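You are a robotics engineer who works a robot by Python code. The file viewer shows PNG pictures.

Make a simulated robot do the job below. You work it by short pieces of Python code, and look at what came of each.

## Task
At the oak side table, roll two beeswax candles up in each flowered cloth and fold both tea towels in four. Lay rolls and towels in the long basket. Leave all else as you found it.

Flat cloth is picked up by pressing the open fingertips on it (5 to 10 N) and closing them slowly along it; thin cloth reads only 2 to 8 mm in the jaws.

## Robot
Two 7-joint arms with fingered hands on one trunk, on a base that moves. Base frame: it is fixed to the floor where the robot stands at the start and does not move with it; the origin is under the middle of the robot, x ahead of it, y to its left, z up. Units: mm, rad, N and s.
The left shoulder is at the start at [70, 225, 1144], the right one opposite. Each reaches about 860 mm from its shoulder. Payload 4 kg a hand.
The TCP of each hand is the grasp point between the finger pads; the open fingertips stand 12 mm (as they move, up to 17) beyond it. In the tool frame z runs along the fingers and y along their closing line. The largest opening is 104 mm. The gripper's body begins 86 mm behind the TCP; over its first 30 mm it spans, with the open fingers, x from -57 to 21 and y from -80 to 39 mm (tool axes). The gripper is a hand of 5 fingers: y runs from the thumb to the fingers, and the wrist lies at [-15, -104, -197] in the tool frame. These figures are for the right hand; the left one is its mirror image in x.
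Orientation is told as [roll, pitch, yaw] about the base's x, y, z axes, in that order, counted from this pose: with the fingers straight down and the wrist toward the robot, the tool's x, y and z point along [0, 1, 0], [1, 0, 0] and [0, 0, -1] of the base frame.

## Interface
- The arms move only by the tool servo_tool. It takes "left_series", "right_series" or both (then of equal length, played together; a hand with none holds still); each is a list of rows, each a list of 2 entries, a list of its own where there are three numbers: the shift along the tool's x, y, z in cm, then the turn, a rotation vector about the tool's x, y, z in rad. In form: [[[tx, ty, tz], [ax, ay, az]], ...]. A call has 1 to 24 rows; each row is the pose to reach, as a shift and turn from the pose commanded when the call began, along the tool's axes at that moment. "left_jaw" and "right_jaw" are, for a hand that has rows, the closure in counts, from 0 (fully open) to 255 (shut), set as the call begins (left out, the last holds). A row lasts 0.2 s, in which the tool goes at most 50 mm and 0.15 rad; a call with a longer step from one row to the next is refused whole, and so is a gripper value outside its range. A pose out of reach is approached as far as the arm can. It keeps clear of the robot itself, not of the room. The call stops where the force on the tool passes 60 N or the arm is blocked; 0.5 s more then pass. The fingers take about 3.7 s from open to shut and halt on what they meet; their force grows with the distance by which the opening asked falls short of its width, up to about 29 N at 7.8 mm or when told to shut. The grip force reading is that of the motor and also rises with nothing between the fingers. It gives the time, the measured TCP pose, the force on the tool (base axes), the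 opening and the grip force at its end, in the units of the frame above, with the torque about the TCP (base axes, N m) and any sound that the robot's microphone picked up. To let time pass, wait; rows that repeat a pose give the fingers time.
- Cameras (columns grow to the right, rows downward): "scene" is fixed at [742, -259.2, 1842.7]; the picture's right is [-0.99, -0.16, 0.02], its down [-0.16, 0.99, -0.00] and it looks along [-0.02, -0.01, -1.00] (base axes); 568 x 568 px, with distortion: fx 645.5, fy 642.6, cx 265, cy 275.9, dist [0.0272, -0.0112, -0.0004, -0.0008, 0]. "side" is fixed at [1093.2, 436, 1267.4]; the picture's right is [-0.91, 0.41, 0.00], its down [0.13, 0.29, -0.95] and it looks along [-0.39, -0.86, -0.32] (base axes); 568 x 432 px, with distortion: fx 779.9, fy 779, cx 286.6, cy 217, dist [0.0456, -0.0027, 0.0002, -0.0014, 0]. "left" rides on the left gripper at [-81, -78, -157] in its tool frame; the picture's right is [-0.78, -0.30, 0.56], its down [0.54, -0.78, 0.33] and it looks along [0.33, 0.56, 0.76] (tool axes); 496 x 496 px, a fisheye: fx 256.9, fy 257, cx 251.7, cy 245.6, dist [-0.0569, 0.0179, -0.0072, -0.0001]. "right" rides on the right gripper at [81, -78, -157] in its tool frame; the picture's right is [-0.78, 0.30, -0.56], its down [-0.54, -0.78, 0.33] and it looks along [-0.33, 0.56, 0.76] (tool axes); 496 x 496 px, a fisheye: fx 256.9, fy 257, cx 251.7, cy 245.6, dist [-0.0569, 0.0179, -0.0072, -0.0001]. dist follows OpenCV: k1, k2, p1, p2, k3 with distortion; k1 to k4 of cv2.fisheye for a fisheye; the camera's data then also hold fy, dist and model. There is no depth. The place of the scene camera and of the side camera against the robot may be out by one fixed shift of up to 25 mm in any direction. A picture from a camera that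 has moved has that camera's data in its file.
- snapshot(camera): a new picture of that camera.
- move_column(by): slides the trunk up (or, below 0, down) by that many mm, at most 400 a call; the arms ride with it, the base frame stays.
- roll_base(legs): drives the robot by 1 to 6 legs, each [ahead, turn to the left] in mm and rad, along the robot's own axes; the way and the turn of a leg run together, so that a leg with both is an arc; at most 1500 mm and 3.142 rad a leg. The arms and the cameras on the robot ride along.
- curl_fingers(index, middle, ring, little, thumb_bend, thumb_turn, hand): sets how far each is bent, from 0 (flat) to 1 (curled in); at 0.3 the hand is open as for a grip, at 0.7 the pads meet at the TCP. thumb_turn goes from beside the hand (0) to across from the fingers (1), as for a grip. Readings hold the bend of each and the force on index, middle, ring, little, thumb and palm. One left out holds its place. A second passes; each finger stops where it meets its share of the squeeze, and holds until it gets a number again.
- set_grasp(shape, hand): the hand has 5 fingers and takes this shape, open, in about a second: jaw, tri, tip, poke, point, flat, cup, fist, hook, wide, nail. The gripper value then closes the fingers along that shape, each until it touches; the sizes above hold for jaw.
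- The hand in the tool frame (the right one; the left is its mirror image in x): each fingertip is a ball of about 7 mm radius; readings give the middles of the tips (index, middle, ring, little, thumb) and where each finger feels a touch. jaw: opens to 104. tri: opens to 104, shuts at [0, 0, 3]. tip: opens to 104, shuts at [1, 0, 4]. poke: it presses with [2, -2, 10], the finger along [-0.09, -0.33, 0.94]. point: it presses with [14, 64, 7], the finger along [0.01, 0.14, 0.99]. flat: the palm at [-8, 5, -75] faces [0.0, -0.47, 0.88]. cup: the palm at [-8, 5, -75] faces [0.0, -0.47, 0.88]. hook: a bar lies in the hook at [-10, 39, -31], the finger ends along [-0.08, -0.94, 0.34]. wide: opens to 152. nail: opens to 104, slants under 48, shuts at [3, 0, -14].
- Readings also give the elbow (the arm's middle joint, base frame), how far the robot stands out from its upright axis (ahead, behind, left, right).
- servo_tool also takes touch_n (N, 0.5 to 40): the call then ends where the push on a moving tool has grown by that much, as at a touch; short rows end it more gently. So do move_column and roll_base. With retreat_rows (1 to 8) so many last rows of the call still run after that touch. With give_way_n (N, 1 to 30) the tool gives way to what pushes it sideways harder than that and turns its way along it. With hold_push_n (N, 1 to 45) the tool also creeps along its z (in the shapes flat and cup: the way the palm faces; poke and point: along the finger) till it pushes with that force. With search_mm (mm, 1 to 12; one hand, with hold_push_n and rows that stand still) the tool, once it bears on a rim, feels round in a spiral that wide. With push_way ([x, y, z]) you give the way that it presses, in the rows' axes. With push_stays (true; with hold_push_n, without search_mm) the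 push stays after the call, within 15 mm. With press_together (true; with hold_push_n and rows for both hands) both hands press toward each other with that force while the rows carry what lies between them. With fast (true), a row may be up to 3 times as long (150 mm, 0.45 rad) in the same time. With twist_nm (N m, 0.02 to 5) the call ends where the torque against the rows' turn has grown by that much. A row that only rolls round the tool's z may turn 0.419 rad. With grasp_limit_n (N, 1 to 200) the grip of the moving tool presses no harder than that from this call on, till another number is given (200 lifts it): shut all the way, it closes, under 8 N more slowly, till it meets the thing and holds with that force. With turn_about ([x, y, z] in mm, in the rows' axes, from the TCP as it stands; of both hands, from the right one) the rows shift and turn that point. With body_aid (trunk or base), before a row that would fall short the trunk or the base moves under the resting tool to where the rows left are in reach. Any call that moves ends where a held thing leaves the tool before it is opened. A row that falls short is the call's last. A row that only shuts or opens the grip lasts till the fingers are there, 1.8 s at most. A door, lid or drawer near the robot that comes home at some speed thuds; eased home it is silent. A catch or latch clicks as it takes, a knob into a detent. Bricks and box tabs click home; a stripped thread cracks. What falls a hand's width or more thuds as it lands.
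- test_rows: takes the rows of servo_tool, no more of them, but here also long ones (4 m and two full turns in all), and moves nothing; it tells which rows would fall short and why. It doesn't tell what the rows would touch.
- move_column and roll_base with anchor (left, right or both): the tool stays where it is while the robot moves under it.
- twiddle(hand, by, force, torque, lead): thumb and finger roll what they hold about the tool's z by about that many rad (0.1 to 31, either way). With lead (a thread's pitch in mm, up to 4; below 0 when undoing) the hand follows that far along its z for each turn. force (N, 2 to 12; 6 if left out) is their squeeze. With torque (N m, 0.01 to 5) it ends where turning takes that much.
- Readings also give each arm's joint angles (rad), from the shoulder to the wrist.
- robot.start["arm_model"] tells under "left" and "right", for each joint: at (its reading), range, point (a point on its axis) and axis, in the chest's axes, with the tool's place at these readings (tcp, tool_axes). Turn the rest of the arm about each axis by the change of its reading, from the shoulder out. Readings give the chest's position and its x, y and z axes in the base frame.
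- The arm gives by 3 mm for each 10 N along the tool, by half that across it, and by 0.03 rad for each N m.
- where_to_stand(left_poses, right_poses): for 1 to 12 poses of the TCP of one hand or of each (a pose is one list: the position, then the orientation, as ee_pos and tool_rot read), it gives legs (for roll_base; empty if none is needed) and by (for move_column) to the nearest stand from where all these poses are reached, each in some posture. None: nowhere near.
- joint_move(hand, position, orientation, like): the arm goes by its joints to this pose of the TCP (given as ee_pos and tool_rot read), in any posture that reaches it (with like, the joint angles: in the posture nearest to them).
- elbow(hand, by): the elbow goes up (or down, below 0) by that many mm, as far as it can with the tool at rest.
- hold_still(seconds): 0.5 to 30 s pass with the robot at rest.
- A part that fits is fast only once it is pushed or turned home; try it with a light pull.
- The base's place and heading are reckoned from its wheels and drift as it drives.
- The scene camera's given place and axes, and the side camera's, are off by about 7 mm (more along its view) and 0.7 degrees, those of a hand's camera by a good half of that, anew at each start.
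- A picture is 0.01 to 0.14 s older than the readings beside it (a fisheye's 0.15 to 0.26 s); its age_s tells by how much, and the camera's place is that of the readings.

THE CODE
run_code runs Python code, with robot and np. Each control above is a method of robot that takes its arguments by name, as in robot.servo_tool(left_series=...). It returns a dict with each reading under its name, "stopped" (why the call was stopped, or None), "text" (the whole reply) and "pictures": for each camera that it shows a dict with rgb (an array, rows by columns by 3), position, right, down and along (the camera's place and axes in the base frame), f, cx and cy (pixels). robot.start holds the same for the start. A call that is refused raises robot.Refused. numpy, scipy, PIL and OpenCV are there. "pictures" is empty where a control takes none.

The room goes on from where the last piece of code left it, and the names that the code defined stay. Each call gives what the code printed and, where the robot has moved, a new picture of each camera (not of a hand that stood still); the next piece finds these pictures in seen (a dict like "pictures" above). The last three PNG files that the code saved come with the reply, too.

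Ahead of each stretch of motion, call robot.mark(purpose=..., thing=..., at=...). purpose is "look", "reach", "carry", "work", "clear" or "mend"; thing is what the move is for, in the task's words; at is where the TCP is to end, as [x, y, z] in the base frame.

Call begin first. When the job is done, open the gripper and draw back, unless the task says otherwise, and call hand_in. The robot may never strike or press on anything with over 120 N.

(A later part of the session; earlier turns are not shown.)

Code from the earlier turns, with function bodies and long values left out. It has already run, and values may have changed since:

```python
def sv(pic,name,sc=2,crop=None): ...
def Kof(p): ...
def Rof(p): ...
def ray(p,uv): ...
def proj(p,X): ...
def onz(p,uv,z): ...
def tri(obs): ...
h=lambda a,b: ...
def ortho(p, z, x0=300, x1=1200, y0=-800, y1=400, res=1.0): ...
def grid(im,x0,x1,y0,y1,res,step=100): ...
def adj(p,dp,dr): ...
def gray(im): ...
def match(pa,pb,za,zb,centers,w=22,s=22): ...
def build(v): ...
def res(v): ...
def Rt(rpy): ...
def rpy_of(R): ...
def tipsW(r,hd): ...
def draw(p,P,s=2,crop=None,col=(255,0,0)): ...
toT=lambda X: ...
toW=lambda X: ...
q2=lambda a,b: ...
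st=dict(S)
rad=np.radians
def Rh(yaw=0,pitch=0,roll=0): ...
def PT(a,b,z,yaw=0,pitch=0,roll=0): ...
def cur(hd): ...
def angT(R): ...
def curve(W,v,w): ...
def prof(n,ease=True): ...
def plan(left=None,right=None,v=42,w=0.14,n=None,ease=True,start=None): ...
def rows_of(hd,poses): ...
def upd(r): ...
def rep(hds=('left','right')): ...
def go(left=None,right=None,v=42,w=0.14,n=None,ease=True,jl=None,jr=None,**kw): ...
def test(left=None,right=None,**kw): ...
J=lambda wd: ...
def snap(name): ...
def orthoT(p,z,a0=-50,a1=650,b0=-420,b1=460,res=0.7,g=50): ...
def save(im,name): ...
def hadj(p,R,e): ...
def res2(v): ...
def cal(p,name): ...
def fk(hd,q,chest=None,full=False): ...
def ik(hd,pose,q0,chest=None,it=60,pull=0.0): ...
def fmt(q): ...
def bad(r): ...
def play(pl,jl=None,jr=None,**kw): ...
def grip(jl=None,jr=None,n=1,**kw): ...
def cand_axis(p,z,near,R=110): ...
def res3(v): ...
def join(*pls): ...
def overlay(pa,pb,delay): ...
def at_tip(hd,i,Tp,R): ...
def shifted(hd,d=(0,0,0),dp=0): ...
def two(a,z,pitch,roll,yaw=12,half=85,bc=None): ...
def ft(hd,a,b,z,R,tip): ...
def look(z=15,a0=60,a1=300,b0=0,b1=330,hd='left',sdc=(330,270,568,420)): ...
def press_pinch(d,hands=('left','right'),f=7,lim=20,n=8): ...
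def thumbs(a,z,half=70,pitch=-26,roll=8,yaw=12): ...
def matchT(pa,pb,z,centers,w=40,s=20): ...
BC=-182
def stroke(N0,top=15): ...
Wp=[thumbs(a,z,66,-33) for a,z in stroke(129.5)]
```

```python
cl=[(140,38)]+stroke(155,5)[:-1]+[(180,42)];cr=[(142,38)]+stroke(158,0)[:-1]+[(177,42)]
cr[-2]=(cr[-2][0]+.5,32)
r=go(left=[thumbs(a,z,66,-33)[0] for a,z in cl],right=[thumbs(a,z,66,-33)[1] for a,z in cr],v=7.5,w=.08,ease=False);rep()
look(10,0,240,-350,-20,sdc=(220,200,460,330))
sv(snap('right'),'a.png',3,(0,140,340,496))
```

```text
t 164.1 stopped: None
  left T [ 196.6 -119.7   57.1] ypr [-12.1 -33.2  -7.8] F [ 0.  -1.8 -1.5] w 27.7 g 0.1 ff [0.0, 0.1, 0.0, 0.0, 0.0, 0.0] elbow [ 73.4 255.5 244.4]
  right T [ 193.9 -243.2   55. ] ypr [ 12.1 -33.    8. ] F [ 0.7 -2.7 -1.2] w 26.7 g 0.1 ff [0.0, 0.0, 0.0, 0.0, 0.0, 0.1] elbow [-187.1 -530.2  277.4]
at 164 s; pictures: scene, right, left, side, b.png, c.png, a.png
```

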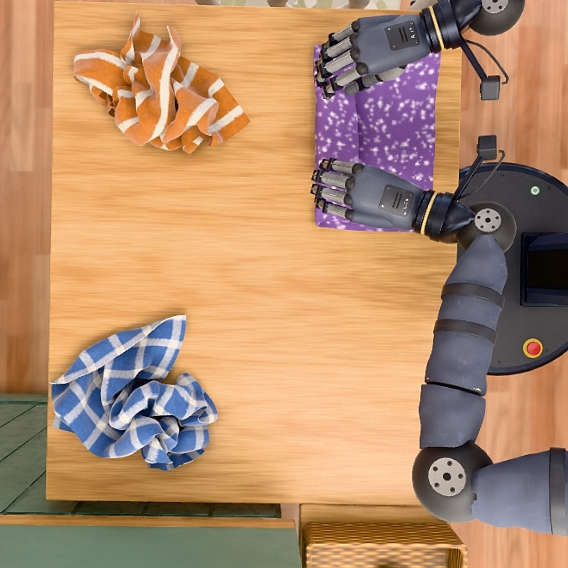

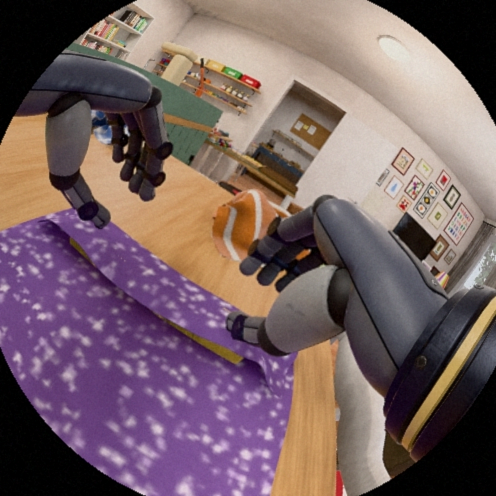

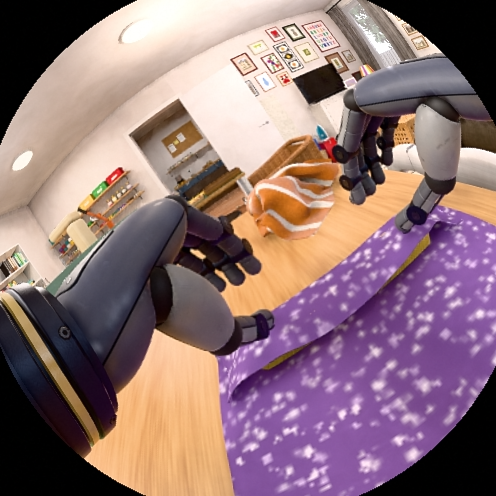

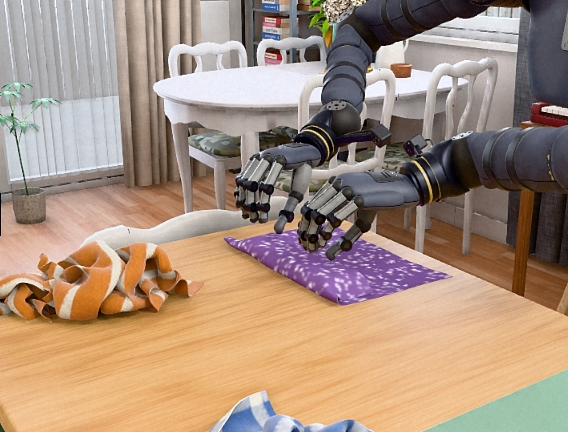

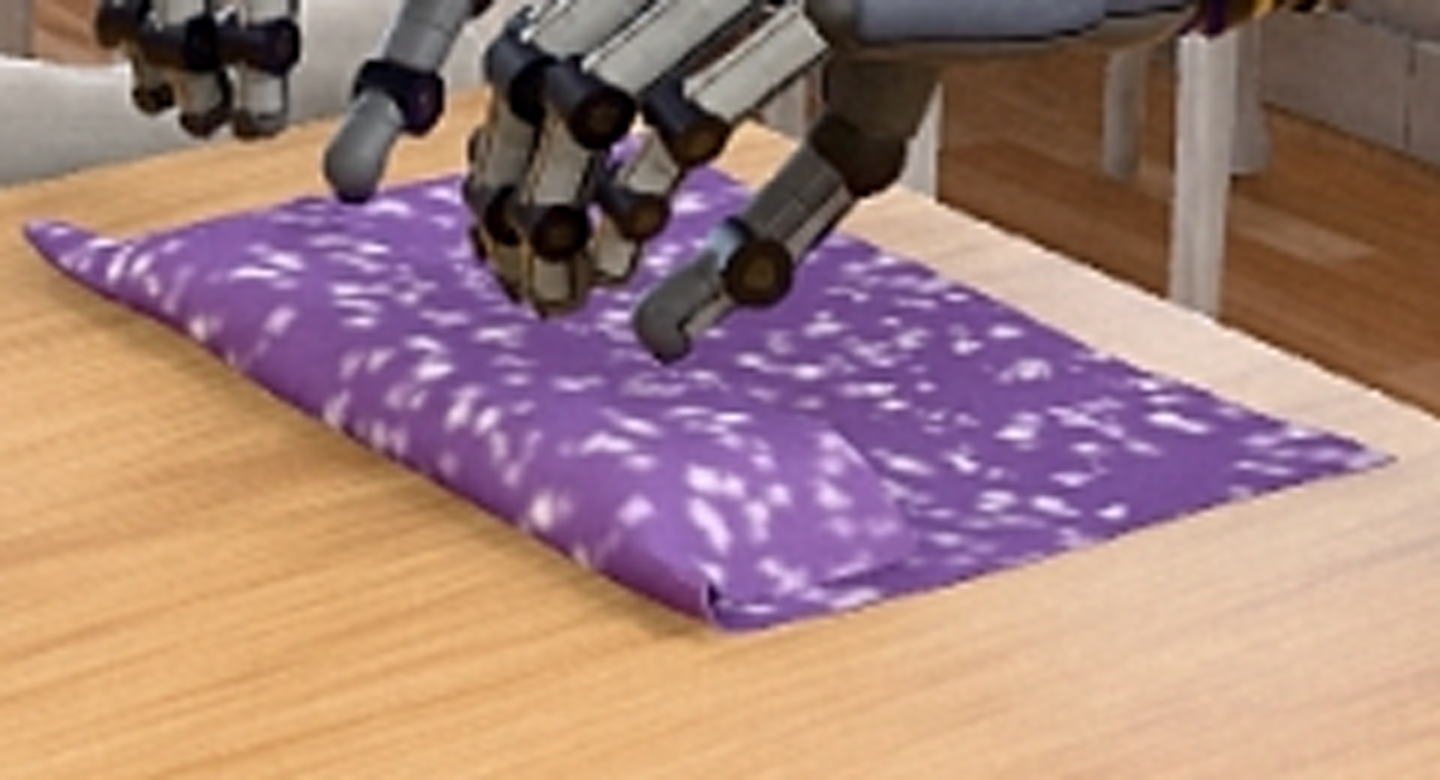

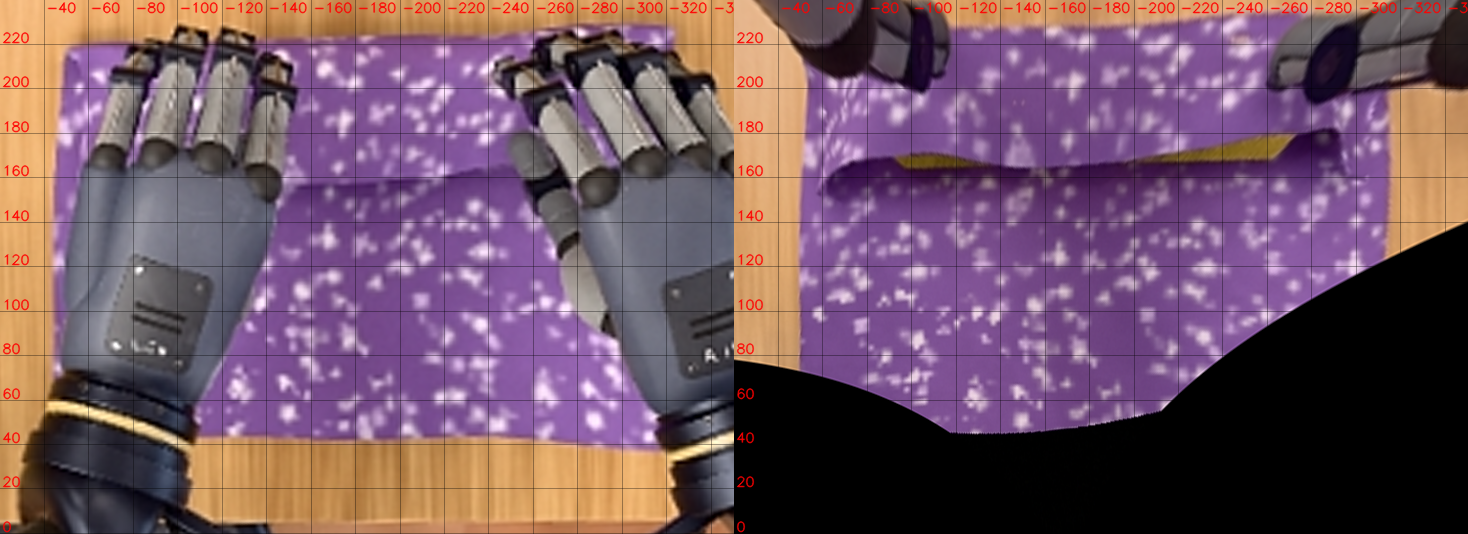

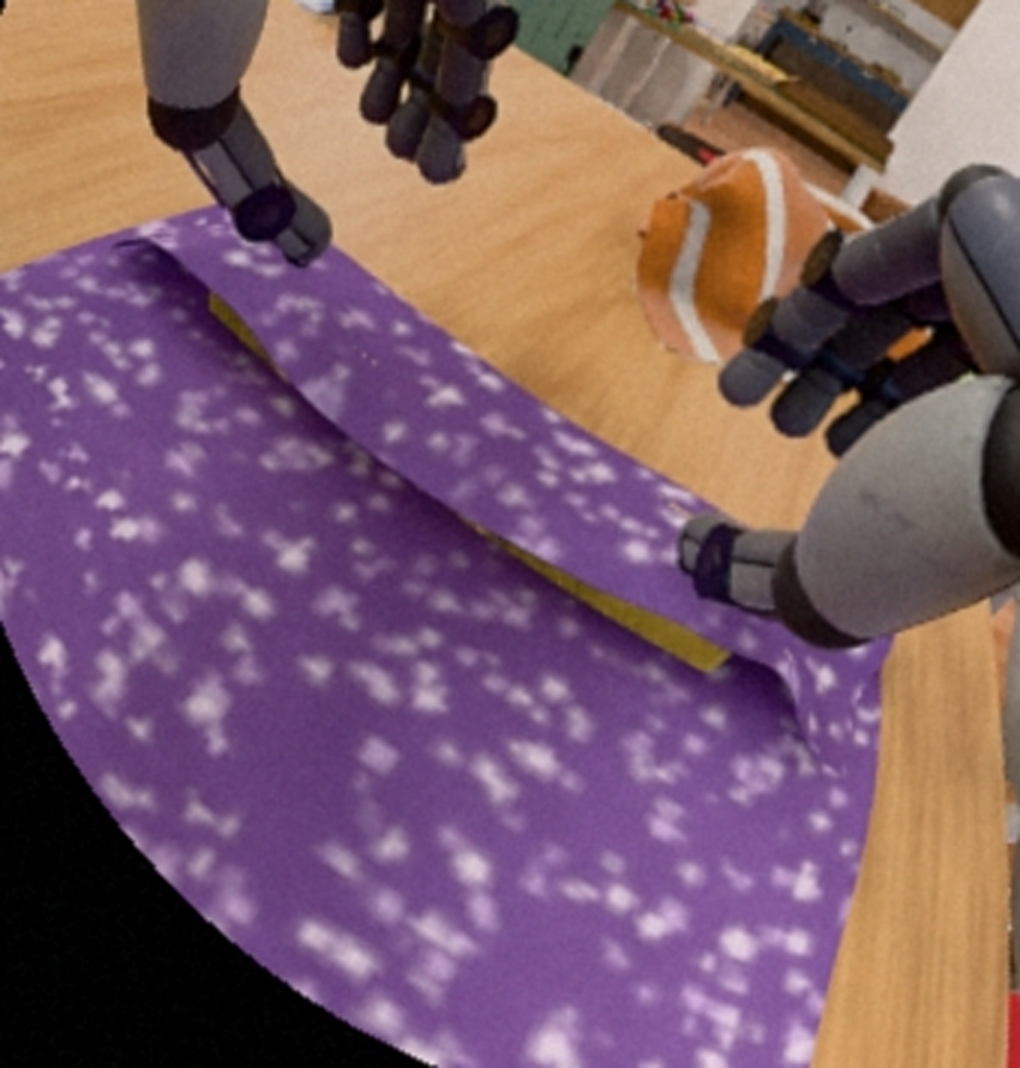

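```python
robot.mark(purpose='reach',thing='near edge of the purple flowered cloth',at=toW([76,BC,13]).tolist())
WL=[PT(130,-105,56,-12,-16,-5),PT(79,BC+87,34,-12,-2,-3),PT(77,BC+87,15,-12,-.5,-3)];WR=[PT(130,-259,56,12,-16,5),PT(77,BC-87,34,12,-2,3),PT(75,BC-87,15,12,-.5,3)]
test(left=WL,right=WR,v=20,w=.12)
r=go(left=WL,right=WR,v=20,w=.12,jl=J(38),jr=J(37));rep()
for hd in ('left','right'): print(toT(tipsW(st,hd)).ravel())
if not bad(r):
    robot.mark(purpose='work',thing='wind the near edge of the purple cloth over the candles',at=toW([256,BC,22]).tolist())
    r=press_pinch({'left':(14,-2,0),'right':(14,2,0)},n=7)
    Wp=[two(97,32,2,4,half=85),two(116,54,6,6,half=85)]
    r=go(left=[x[0] for x in Wp],right=[x[1] for x in Wp],v=9,w=.08);rep()
```

```text
9 rows: every row is in reach
left fingertips at the last pose, as now bent (base frame): [[553.0, -425.0, 872.0], [554.0, -408.0, 871.0], [556.0, -391.0, 874.0], [559.0, -376.0, 885.0], [511.0, -417.0, 872.0]]
right fingertips at the last pose, as now bent (base frame): [[576.0, -575.0, 872.0], [583.0, -591.0, 871.0], [588.0, -606.0, 874.0], [596.0, -621.0, 885.0], [538.0, -596.0, 872.0]]
t 166.3 stopped: None
  left T [ 76.5 -95.3  14.8] ypr [-12.2  -0.4  -3.2] F [-0.5 -1.3 -0.9] w 36.2 g 0.0 ff [0.0, 0.0, 0.0, 0.0, 0.1, 0.0] elbow [ 64.6 250.8 227.4]
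  right T [  74.8 -268.4   14.7] ypr [11.8 -0.7  3. ] F [ 1.6  0.  -0.5] w 35.8 g 0.1 ff [0.0, 0.0, 0.1, 0.0, 0.0, 0.1] elbow [-186.6 -545.5  339.4]
[ 100.5 -106.5   10.9  104.6  -90.1   10.8  108.8  -73.2   11.7  113.5  -59.6   25.1   50.6  -89.4   10.8]
[  98.6 -256.6   11.4  102.8 -273.8    9.7  106.2 -288.9   14.   111.6 -305.8   24.7   49.2 -273.1   11.6]
t 167.8 stopped: None
  left T [ 76.6 -95.7  12.6] ypr [-12.2  -0.5  -3.2] F [-0.3 -0.8  6.1] w 39.0 g 0.0 ff [0.0, 0.3, 0.0, 0.1, 0.1, 0.1] elbow [ 63.4 249.9 225.4]
  right T [  74.5 -267.7   12.2] ypr [12.  -0.7  2.8] F [-1.4 -1.   6.3] w 37.8 g 0.0 ff [0.1, 0.0, 0.0, 0.0, 0.0, 0.0] elbow [-186.6 -545.5  336.4]
t 170.2 stopped: None
  left T [ 89.3 -98.5  13.5] ypr [-12.3  -0.4  -3.4] F [-1.6 -2.   7.9] w 0.0 g 20.0 ff [0.0, 0.0, 0.1, 0.0, 2.0, 0.0] elbow [ 64.7 251.8 228.4]
  right T [  88.2 -264.9   13. ] ypr [11.9 -0.8  3. ] F [-0.4  1.8  4.3] w 0.0 g 20.2 ff [0.0, 0.1, 0.1, 0.0, 0.1, 0.1] elbow [-181.  -542.4  325.4]
  ! left_touch: [-, -, -, -, [-3.7, -16.6, 13.0]]
t 172.1 stopped: None
  left T [117.1 -97.3  49.6] ypr [-11.9   6.1  -5.8] F [-0.7 -3.9 -1.5] w 0.0 g 20.3 ff [0.0, 0.1, 0.1, 0.0, 0.1, 0.0] elbow [ 74.5 262.4 248.4]
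  right T [ 116.8 -267.    50.4] ypr [11.8  6.4  6.1] F [-1.6  4.3 -0.7] w 0.0 g 20.8 ff [0.0, 0.0, 0.0, 0.0, 0.0, 0.1] elbow [-163.4 -540.1  323.4]
at 172 s; pictures: scene, right, left, side
```

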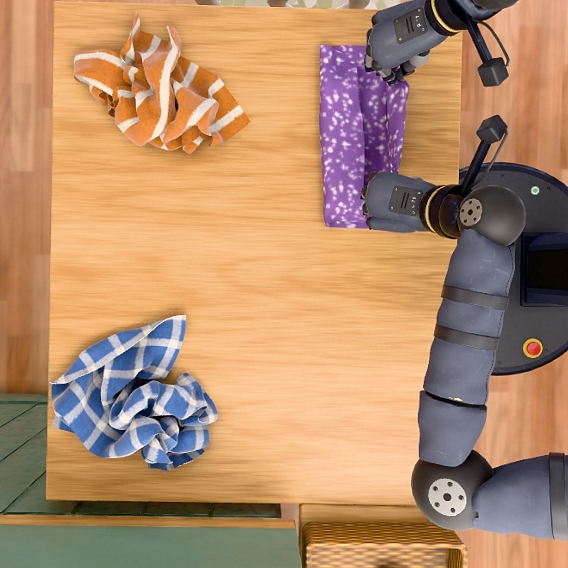

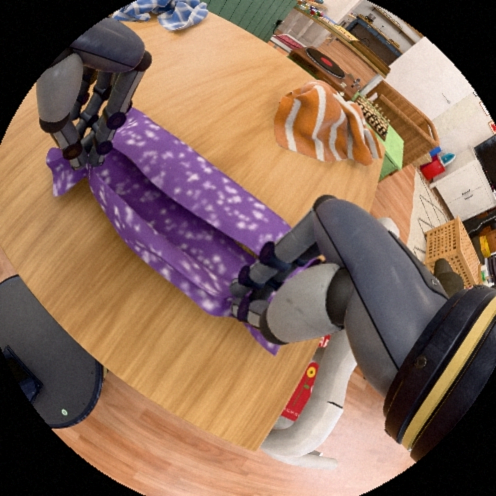

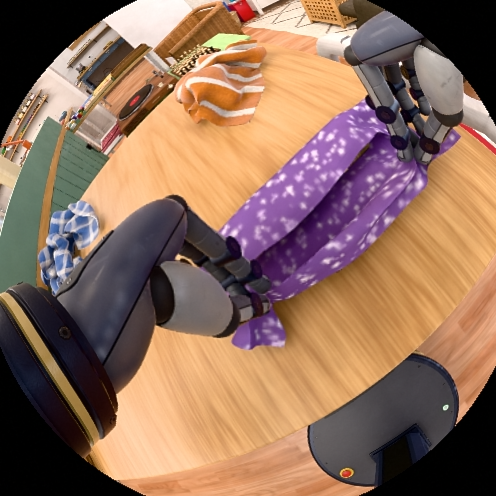

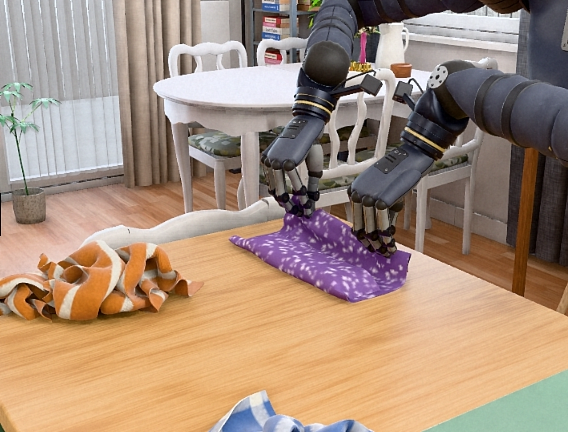

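```python
Wp=[two(152,66,12,8,half=83.5),two(190,64,18,10,half=83.5),two(224,46,22,11,half=83.5),two(246,22,22,10,half=83.5)]
WL=[x[0] for x in Wp];WR=[x[1] for x in Wp]
test(left=WL,right=WR,v=11,w=.08)
r=go(left=WL,right=WR,v=11,w=.08);rep()
look(18,100,320,-350,-20,sdc=(180,200,420,330))
sv(snap('right'),'a.png',4,(0,100,340,420))
```

```text
15 rows: every row is in reach
left fingertips at the last pose, as now bent (base frame): [[703.0, -401.0, 878.0], [701.0, -382.0, 876.0], [699.0, -365.0, 876.0], [706.0, -348.0, 885.0], [690.0, -393.0, 881.0]]
right fingertips at the last pose, as now bent (base frame): [[724.0, -553.0, 879.0], [731.0, -568.0, 876.0], [734.0, -587.0, 878.0], [746.0, -600.0, 886.0], [716.0, -564.0, 884.0]]
t 175.8 stopped: None
  left T [245.8 -97.6  22.5] ypr [-11.8  21.9 -10.4] F [ 0.4 -3.4  0.5] w 0.0 g 19.7 ff [0.0, 0.0, 0.0, 0.1, 0.0, 0.0] elbow [ 82.3 228.7 262.4]
  right T [ 245.8 -266.1   23. ] ypr [11.8 21.9 10.1] F [-0.2  3.3 -2.2] w 0.0 g 20.5 ff [0.0, 0.0, 0.0, 0.1, 0.0, 0.0] elbow [ -44.7 -462.9  244.4]
at 176 s; pictures: scene, right, left, side, b.png, c.png, a.png
```

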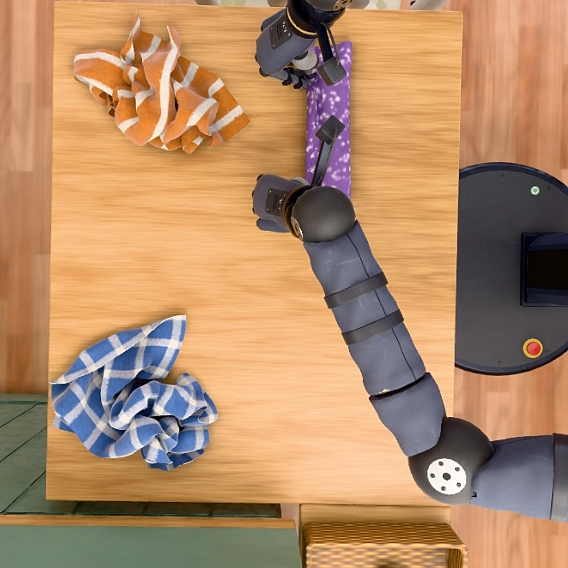

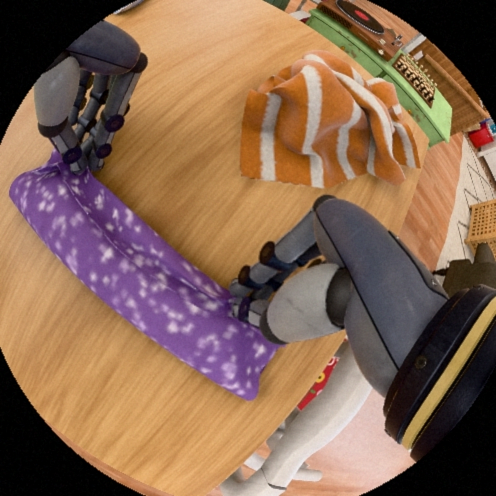

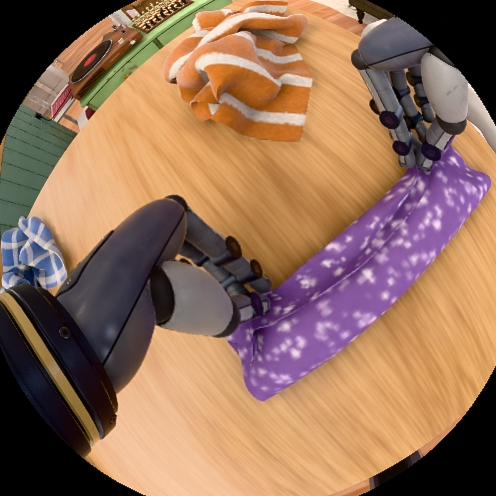

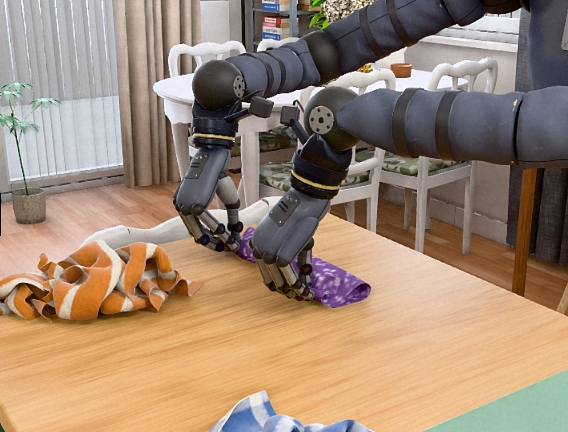

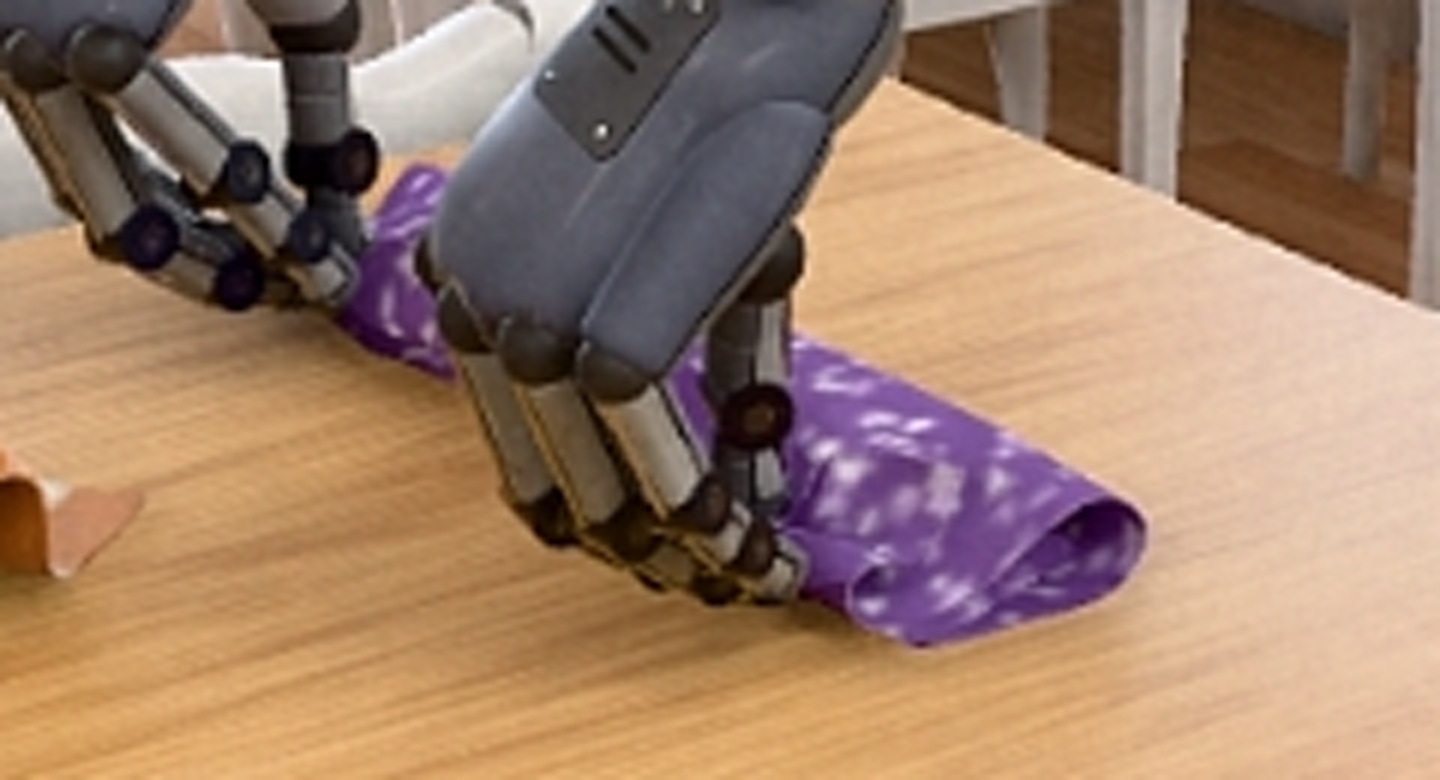

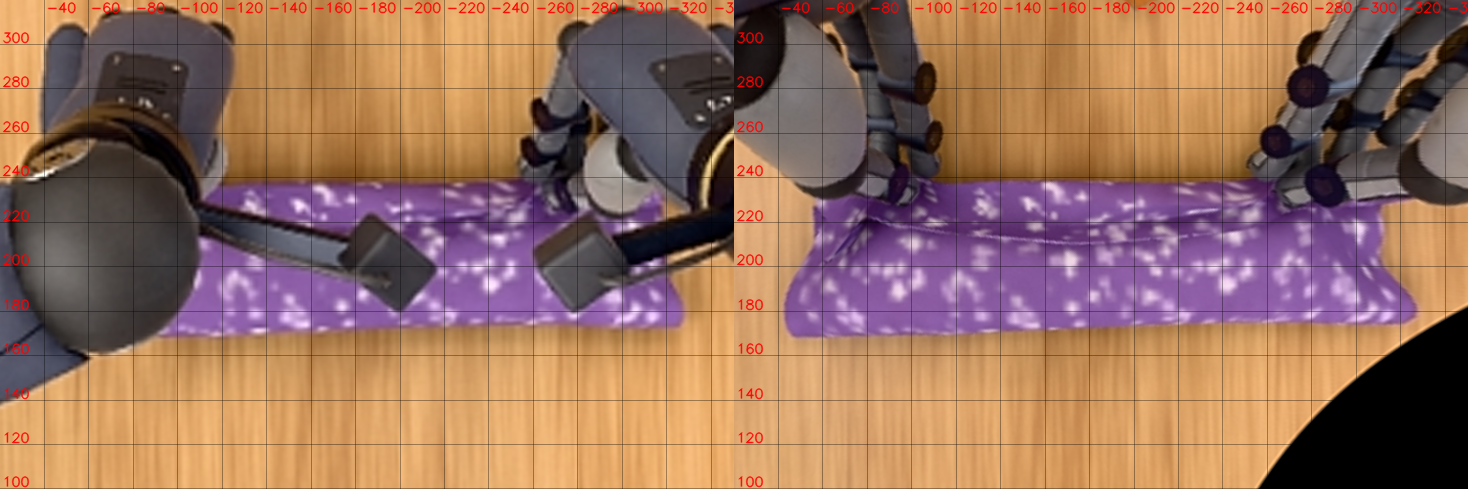

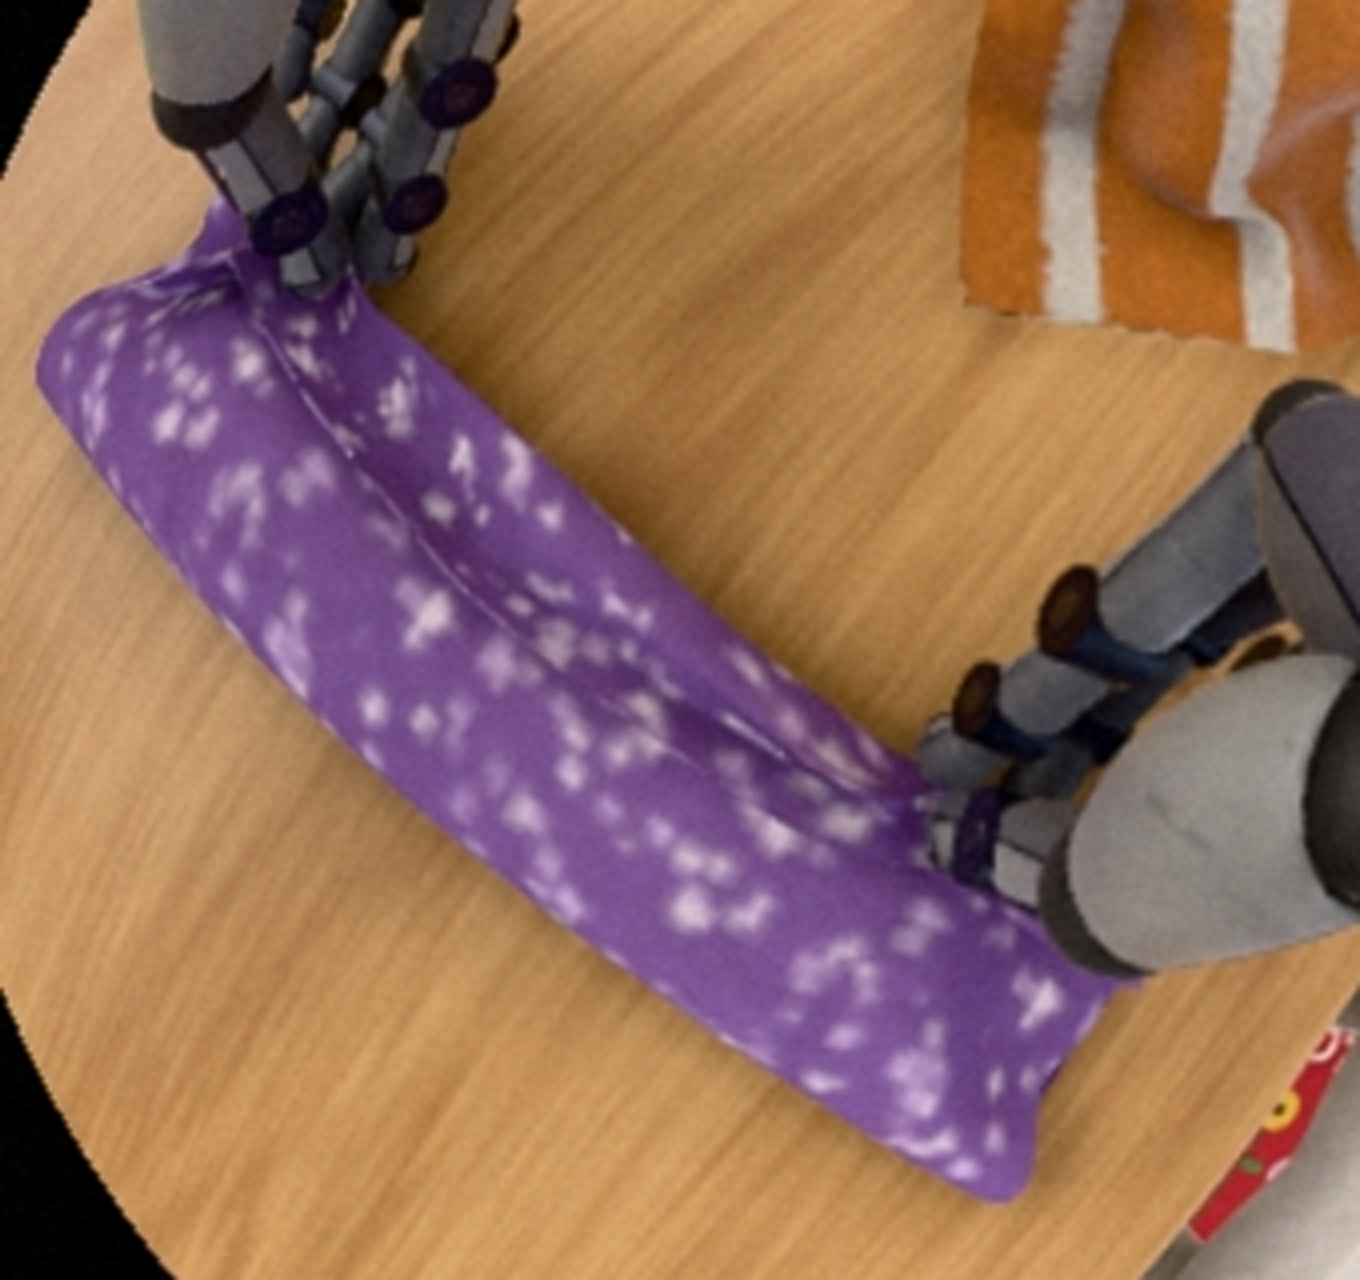

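```python
robot.mark(purpose='clear',thing='edge of the purple flowered cloth',at=toW([262,BC,56]).tolist())
Wp=[two(252,24,21,9,half=83.5),two(260,36,17,8,half=84),two(262,56,12,6,half=84)]
pl=plan(left=[x[0] for x in Wp],right=[x[1] for x in Wp],v=7,w=.06)
pl={k:[cur(k)]*3+P for k,P in pl.items()}
r=play(pl,jl=J(28),jr=J(28));rep()
look(15,100,320,-350,-20,sdc=(180,200,420,330))
sv(snap('right'),'a.png',4,(0,100,340,420))
```

```text
t 179.1 stopped: None
  left T [263.  -97.6  55. ] ypr [-12.   12.1  -5.7] F [-2.5 -2.4 -1.8] w 27.9 g 0.0 ff [0.1, 0.0, 0.0, 0.0, 0.0, 0.0] elbow [ 88.3 234.8 279.4]
  right T [ 262.3 -266.6   55.5] ypr [12.2 11.8  5.9] F [ 2.   2.2 -1.2] w 29.4 g 0.0 ff [0.0, 0.0, 0.0, 0.0, 0.0, 0.0] elbow [ -56.  -476.3  254.4]
at 179 s; pictures: scene, right, left, side, b.png, c.png, a.png
```

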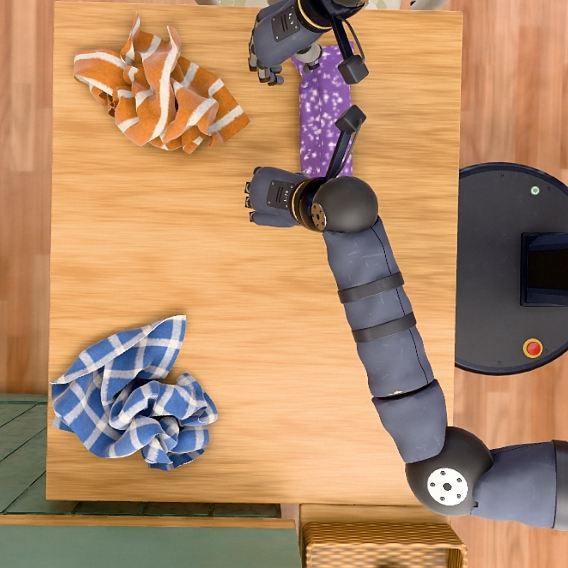

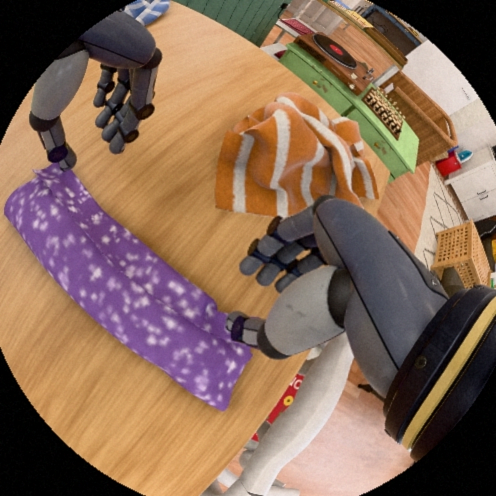

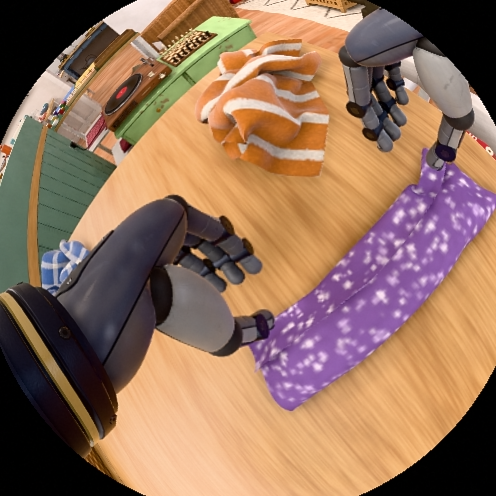

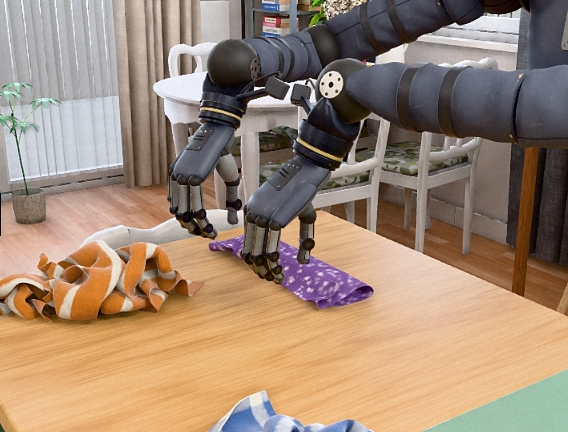

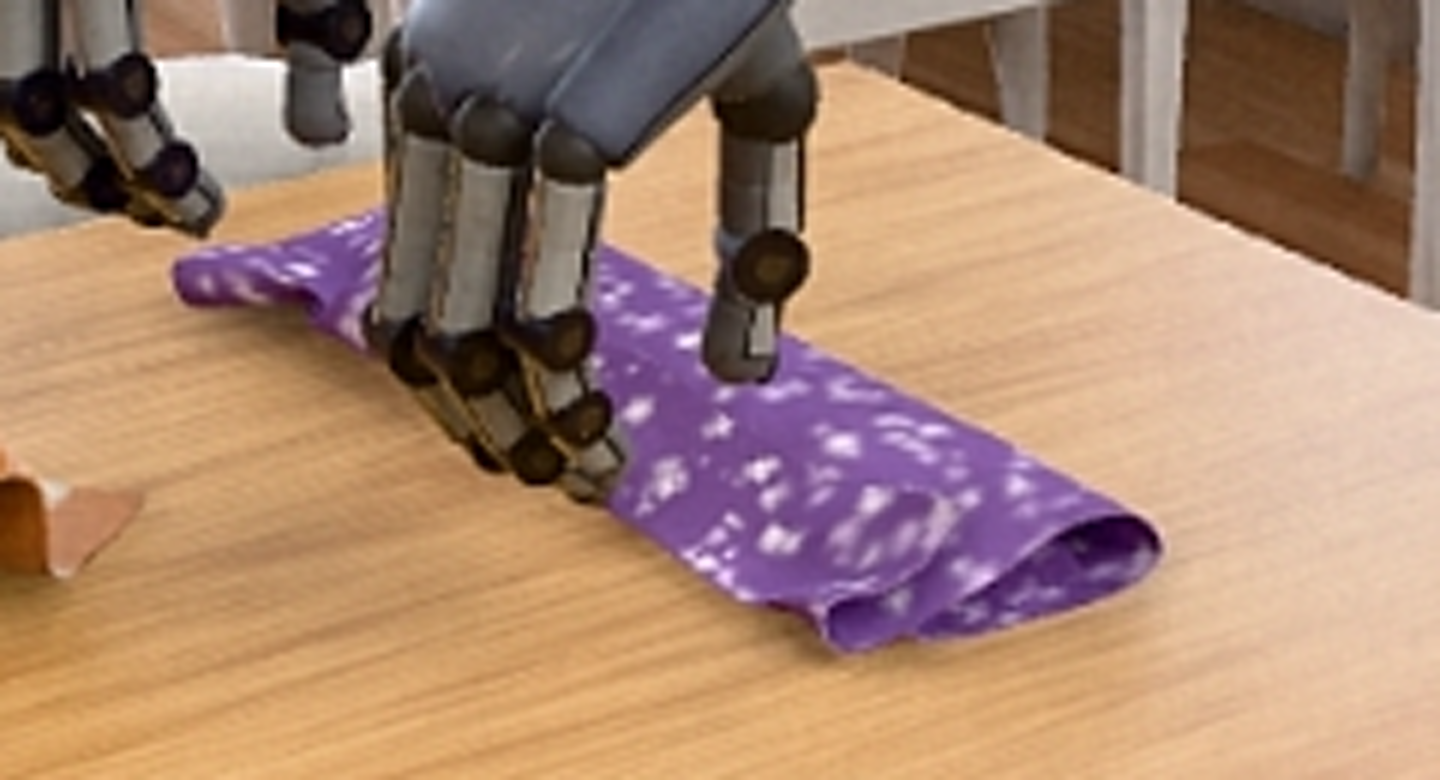

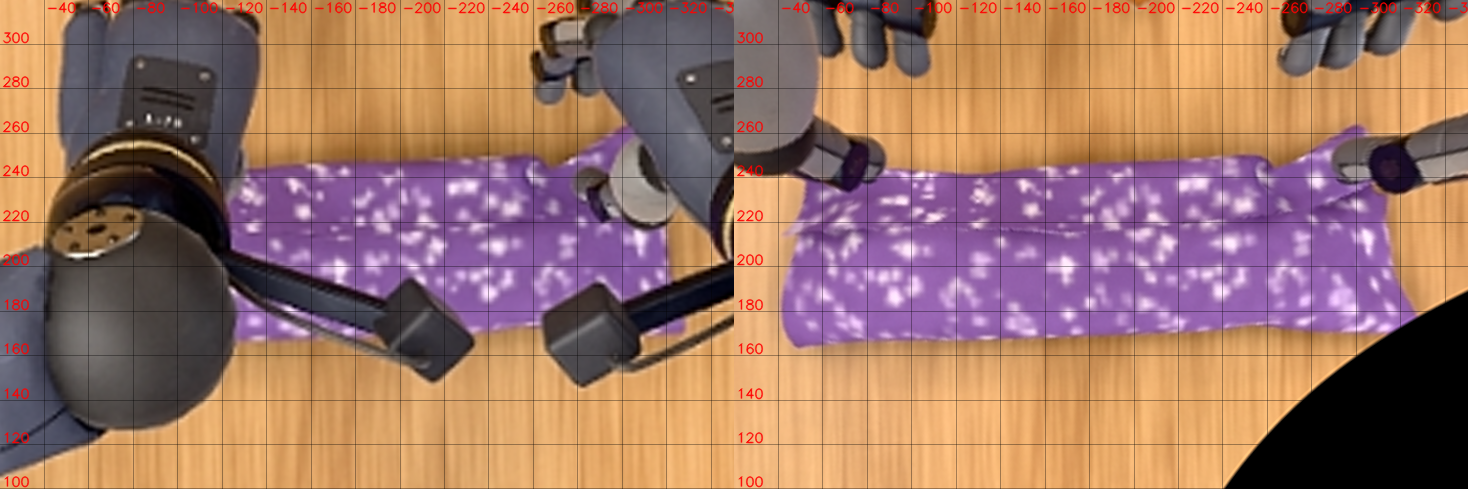

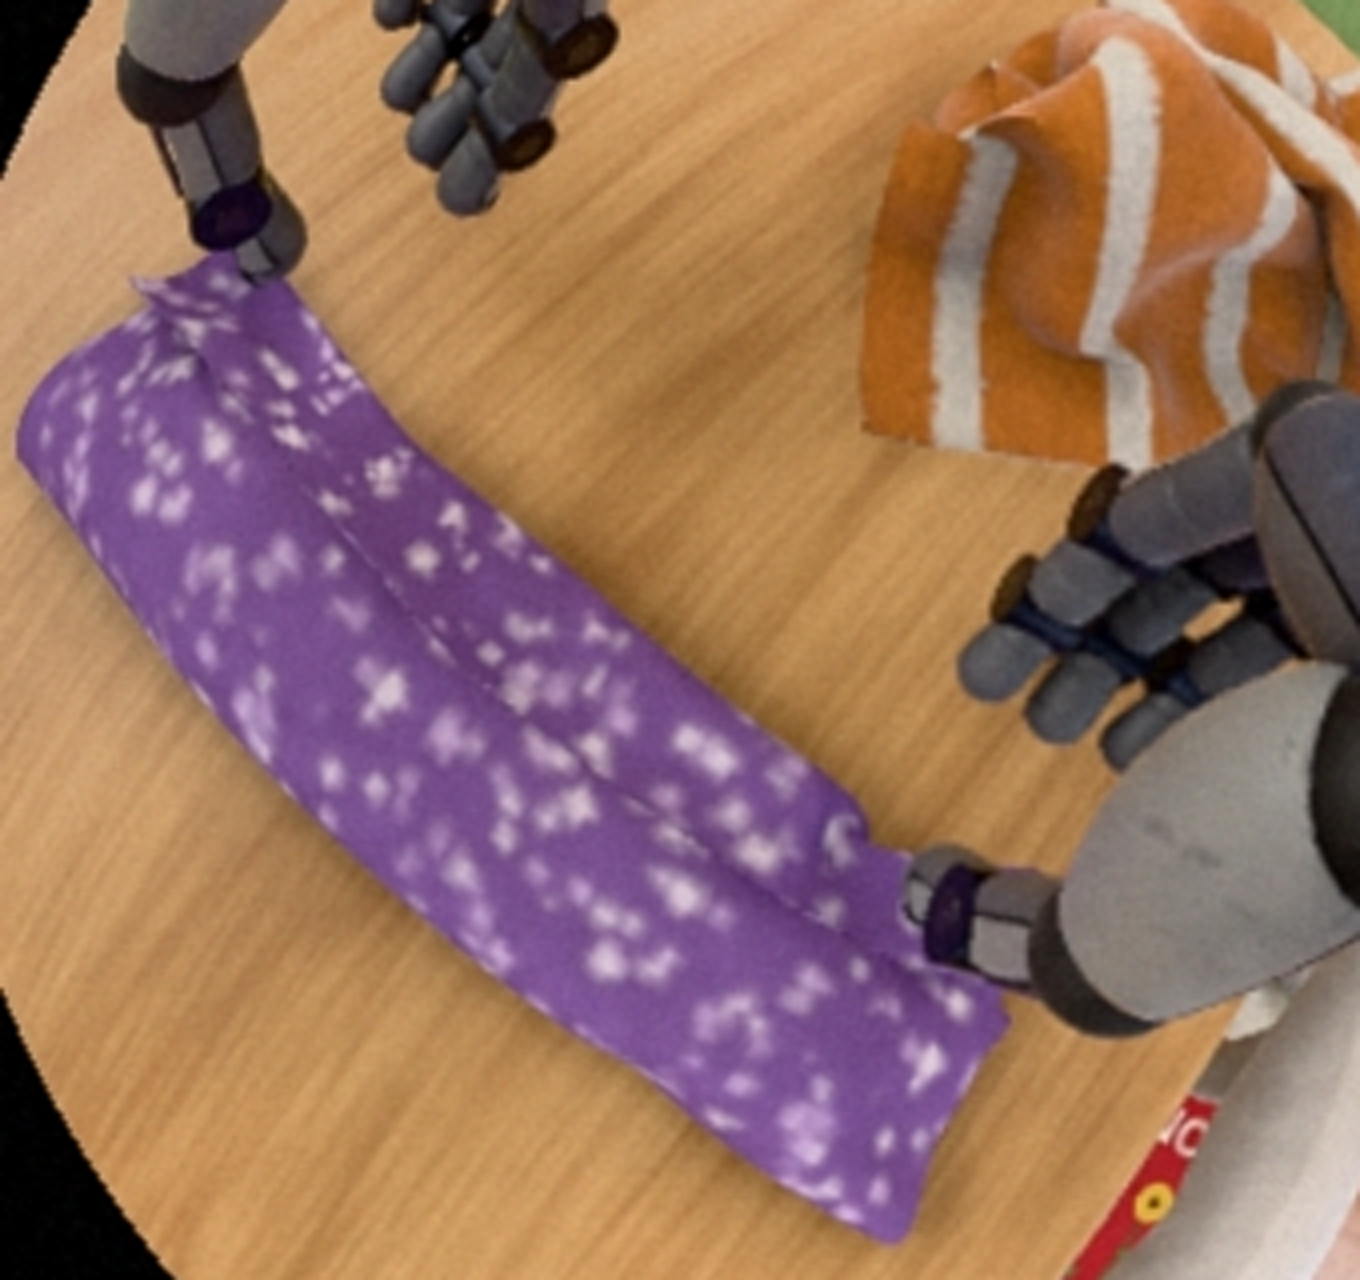

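```python
robot.mark(purpose='work',thing='brush open the outer hem of the purple flowered cloth',at=toW([305,BC,45]).tolist())
Wp=[thumbs(226,48,76,-6,7),thumbs(219,39,68,-20),thumbs(223,30,66,-22),thumbs(236,24.5,66,-22),thumbs(250,18,66,-22),thumbs(265,12.5,66,-22),thumbs(283,11,66,-22),thumbs(292,30,68,-20)]
WL=[x[0] for x in Wp];WR=[x[1] for x in Wp]
r=go(left=WL,right=WR,v=10,w=.1);rep()
look(10,120,340,-350,-20,sdc=(180,200,420,330))
sv(snap('right'),'a.png',3,(0,140,340,496))
```

```text
t 182.8 stopped: None
  left T [ 310.1 -117.3   41.4] ypr [-12.3 -20.   -8. ] F [-1.8  0.3 -0.7] w 27.9 g 0.0 ff [0.0, 0.0, 0.0, 0.0, 0.1, 0.0] elbow [ 74.9 252.2 248.4]
  right T [ 311.5 -245.8   40. ] ypr [ 12.1 -19.8   7.6] F [ 0.9  0.8 -1. ] w 29.4 g 0.1 ff [0.0, 0.1, 0.1, 0.0, 0.1, 0.0] elbow [ -99.  -485.6  231.4]
at 183 s; pictures: scene, right, left, side, b.png, c.png, a.png
```

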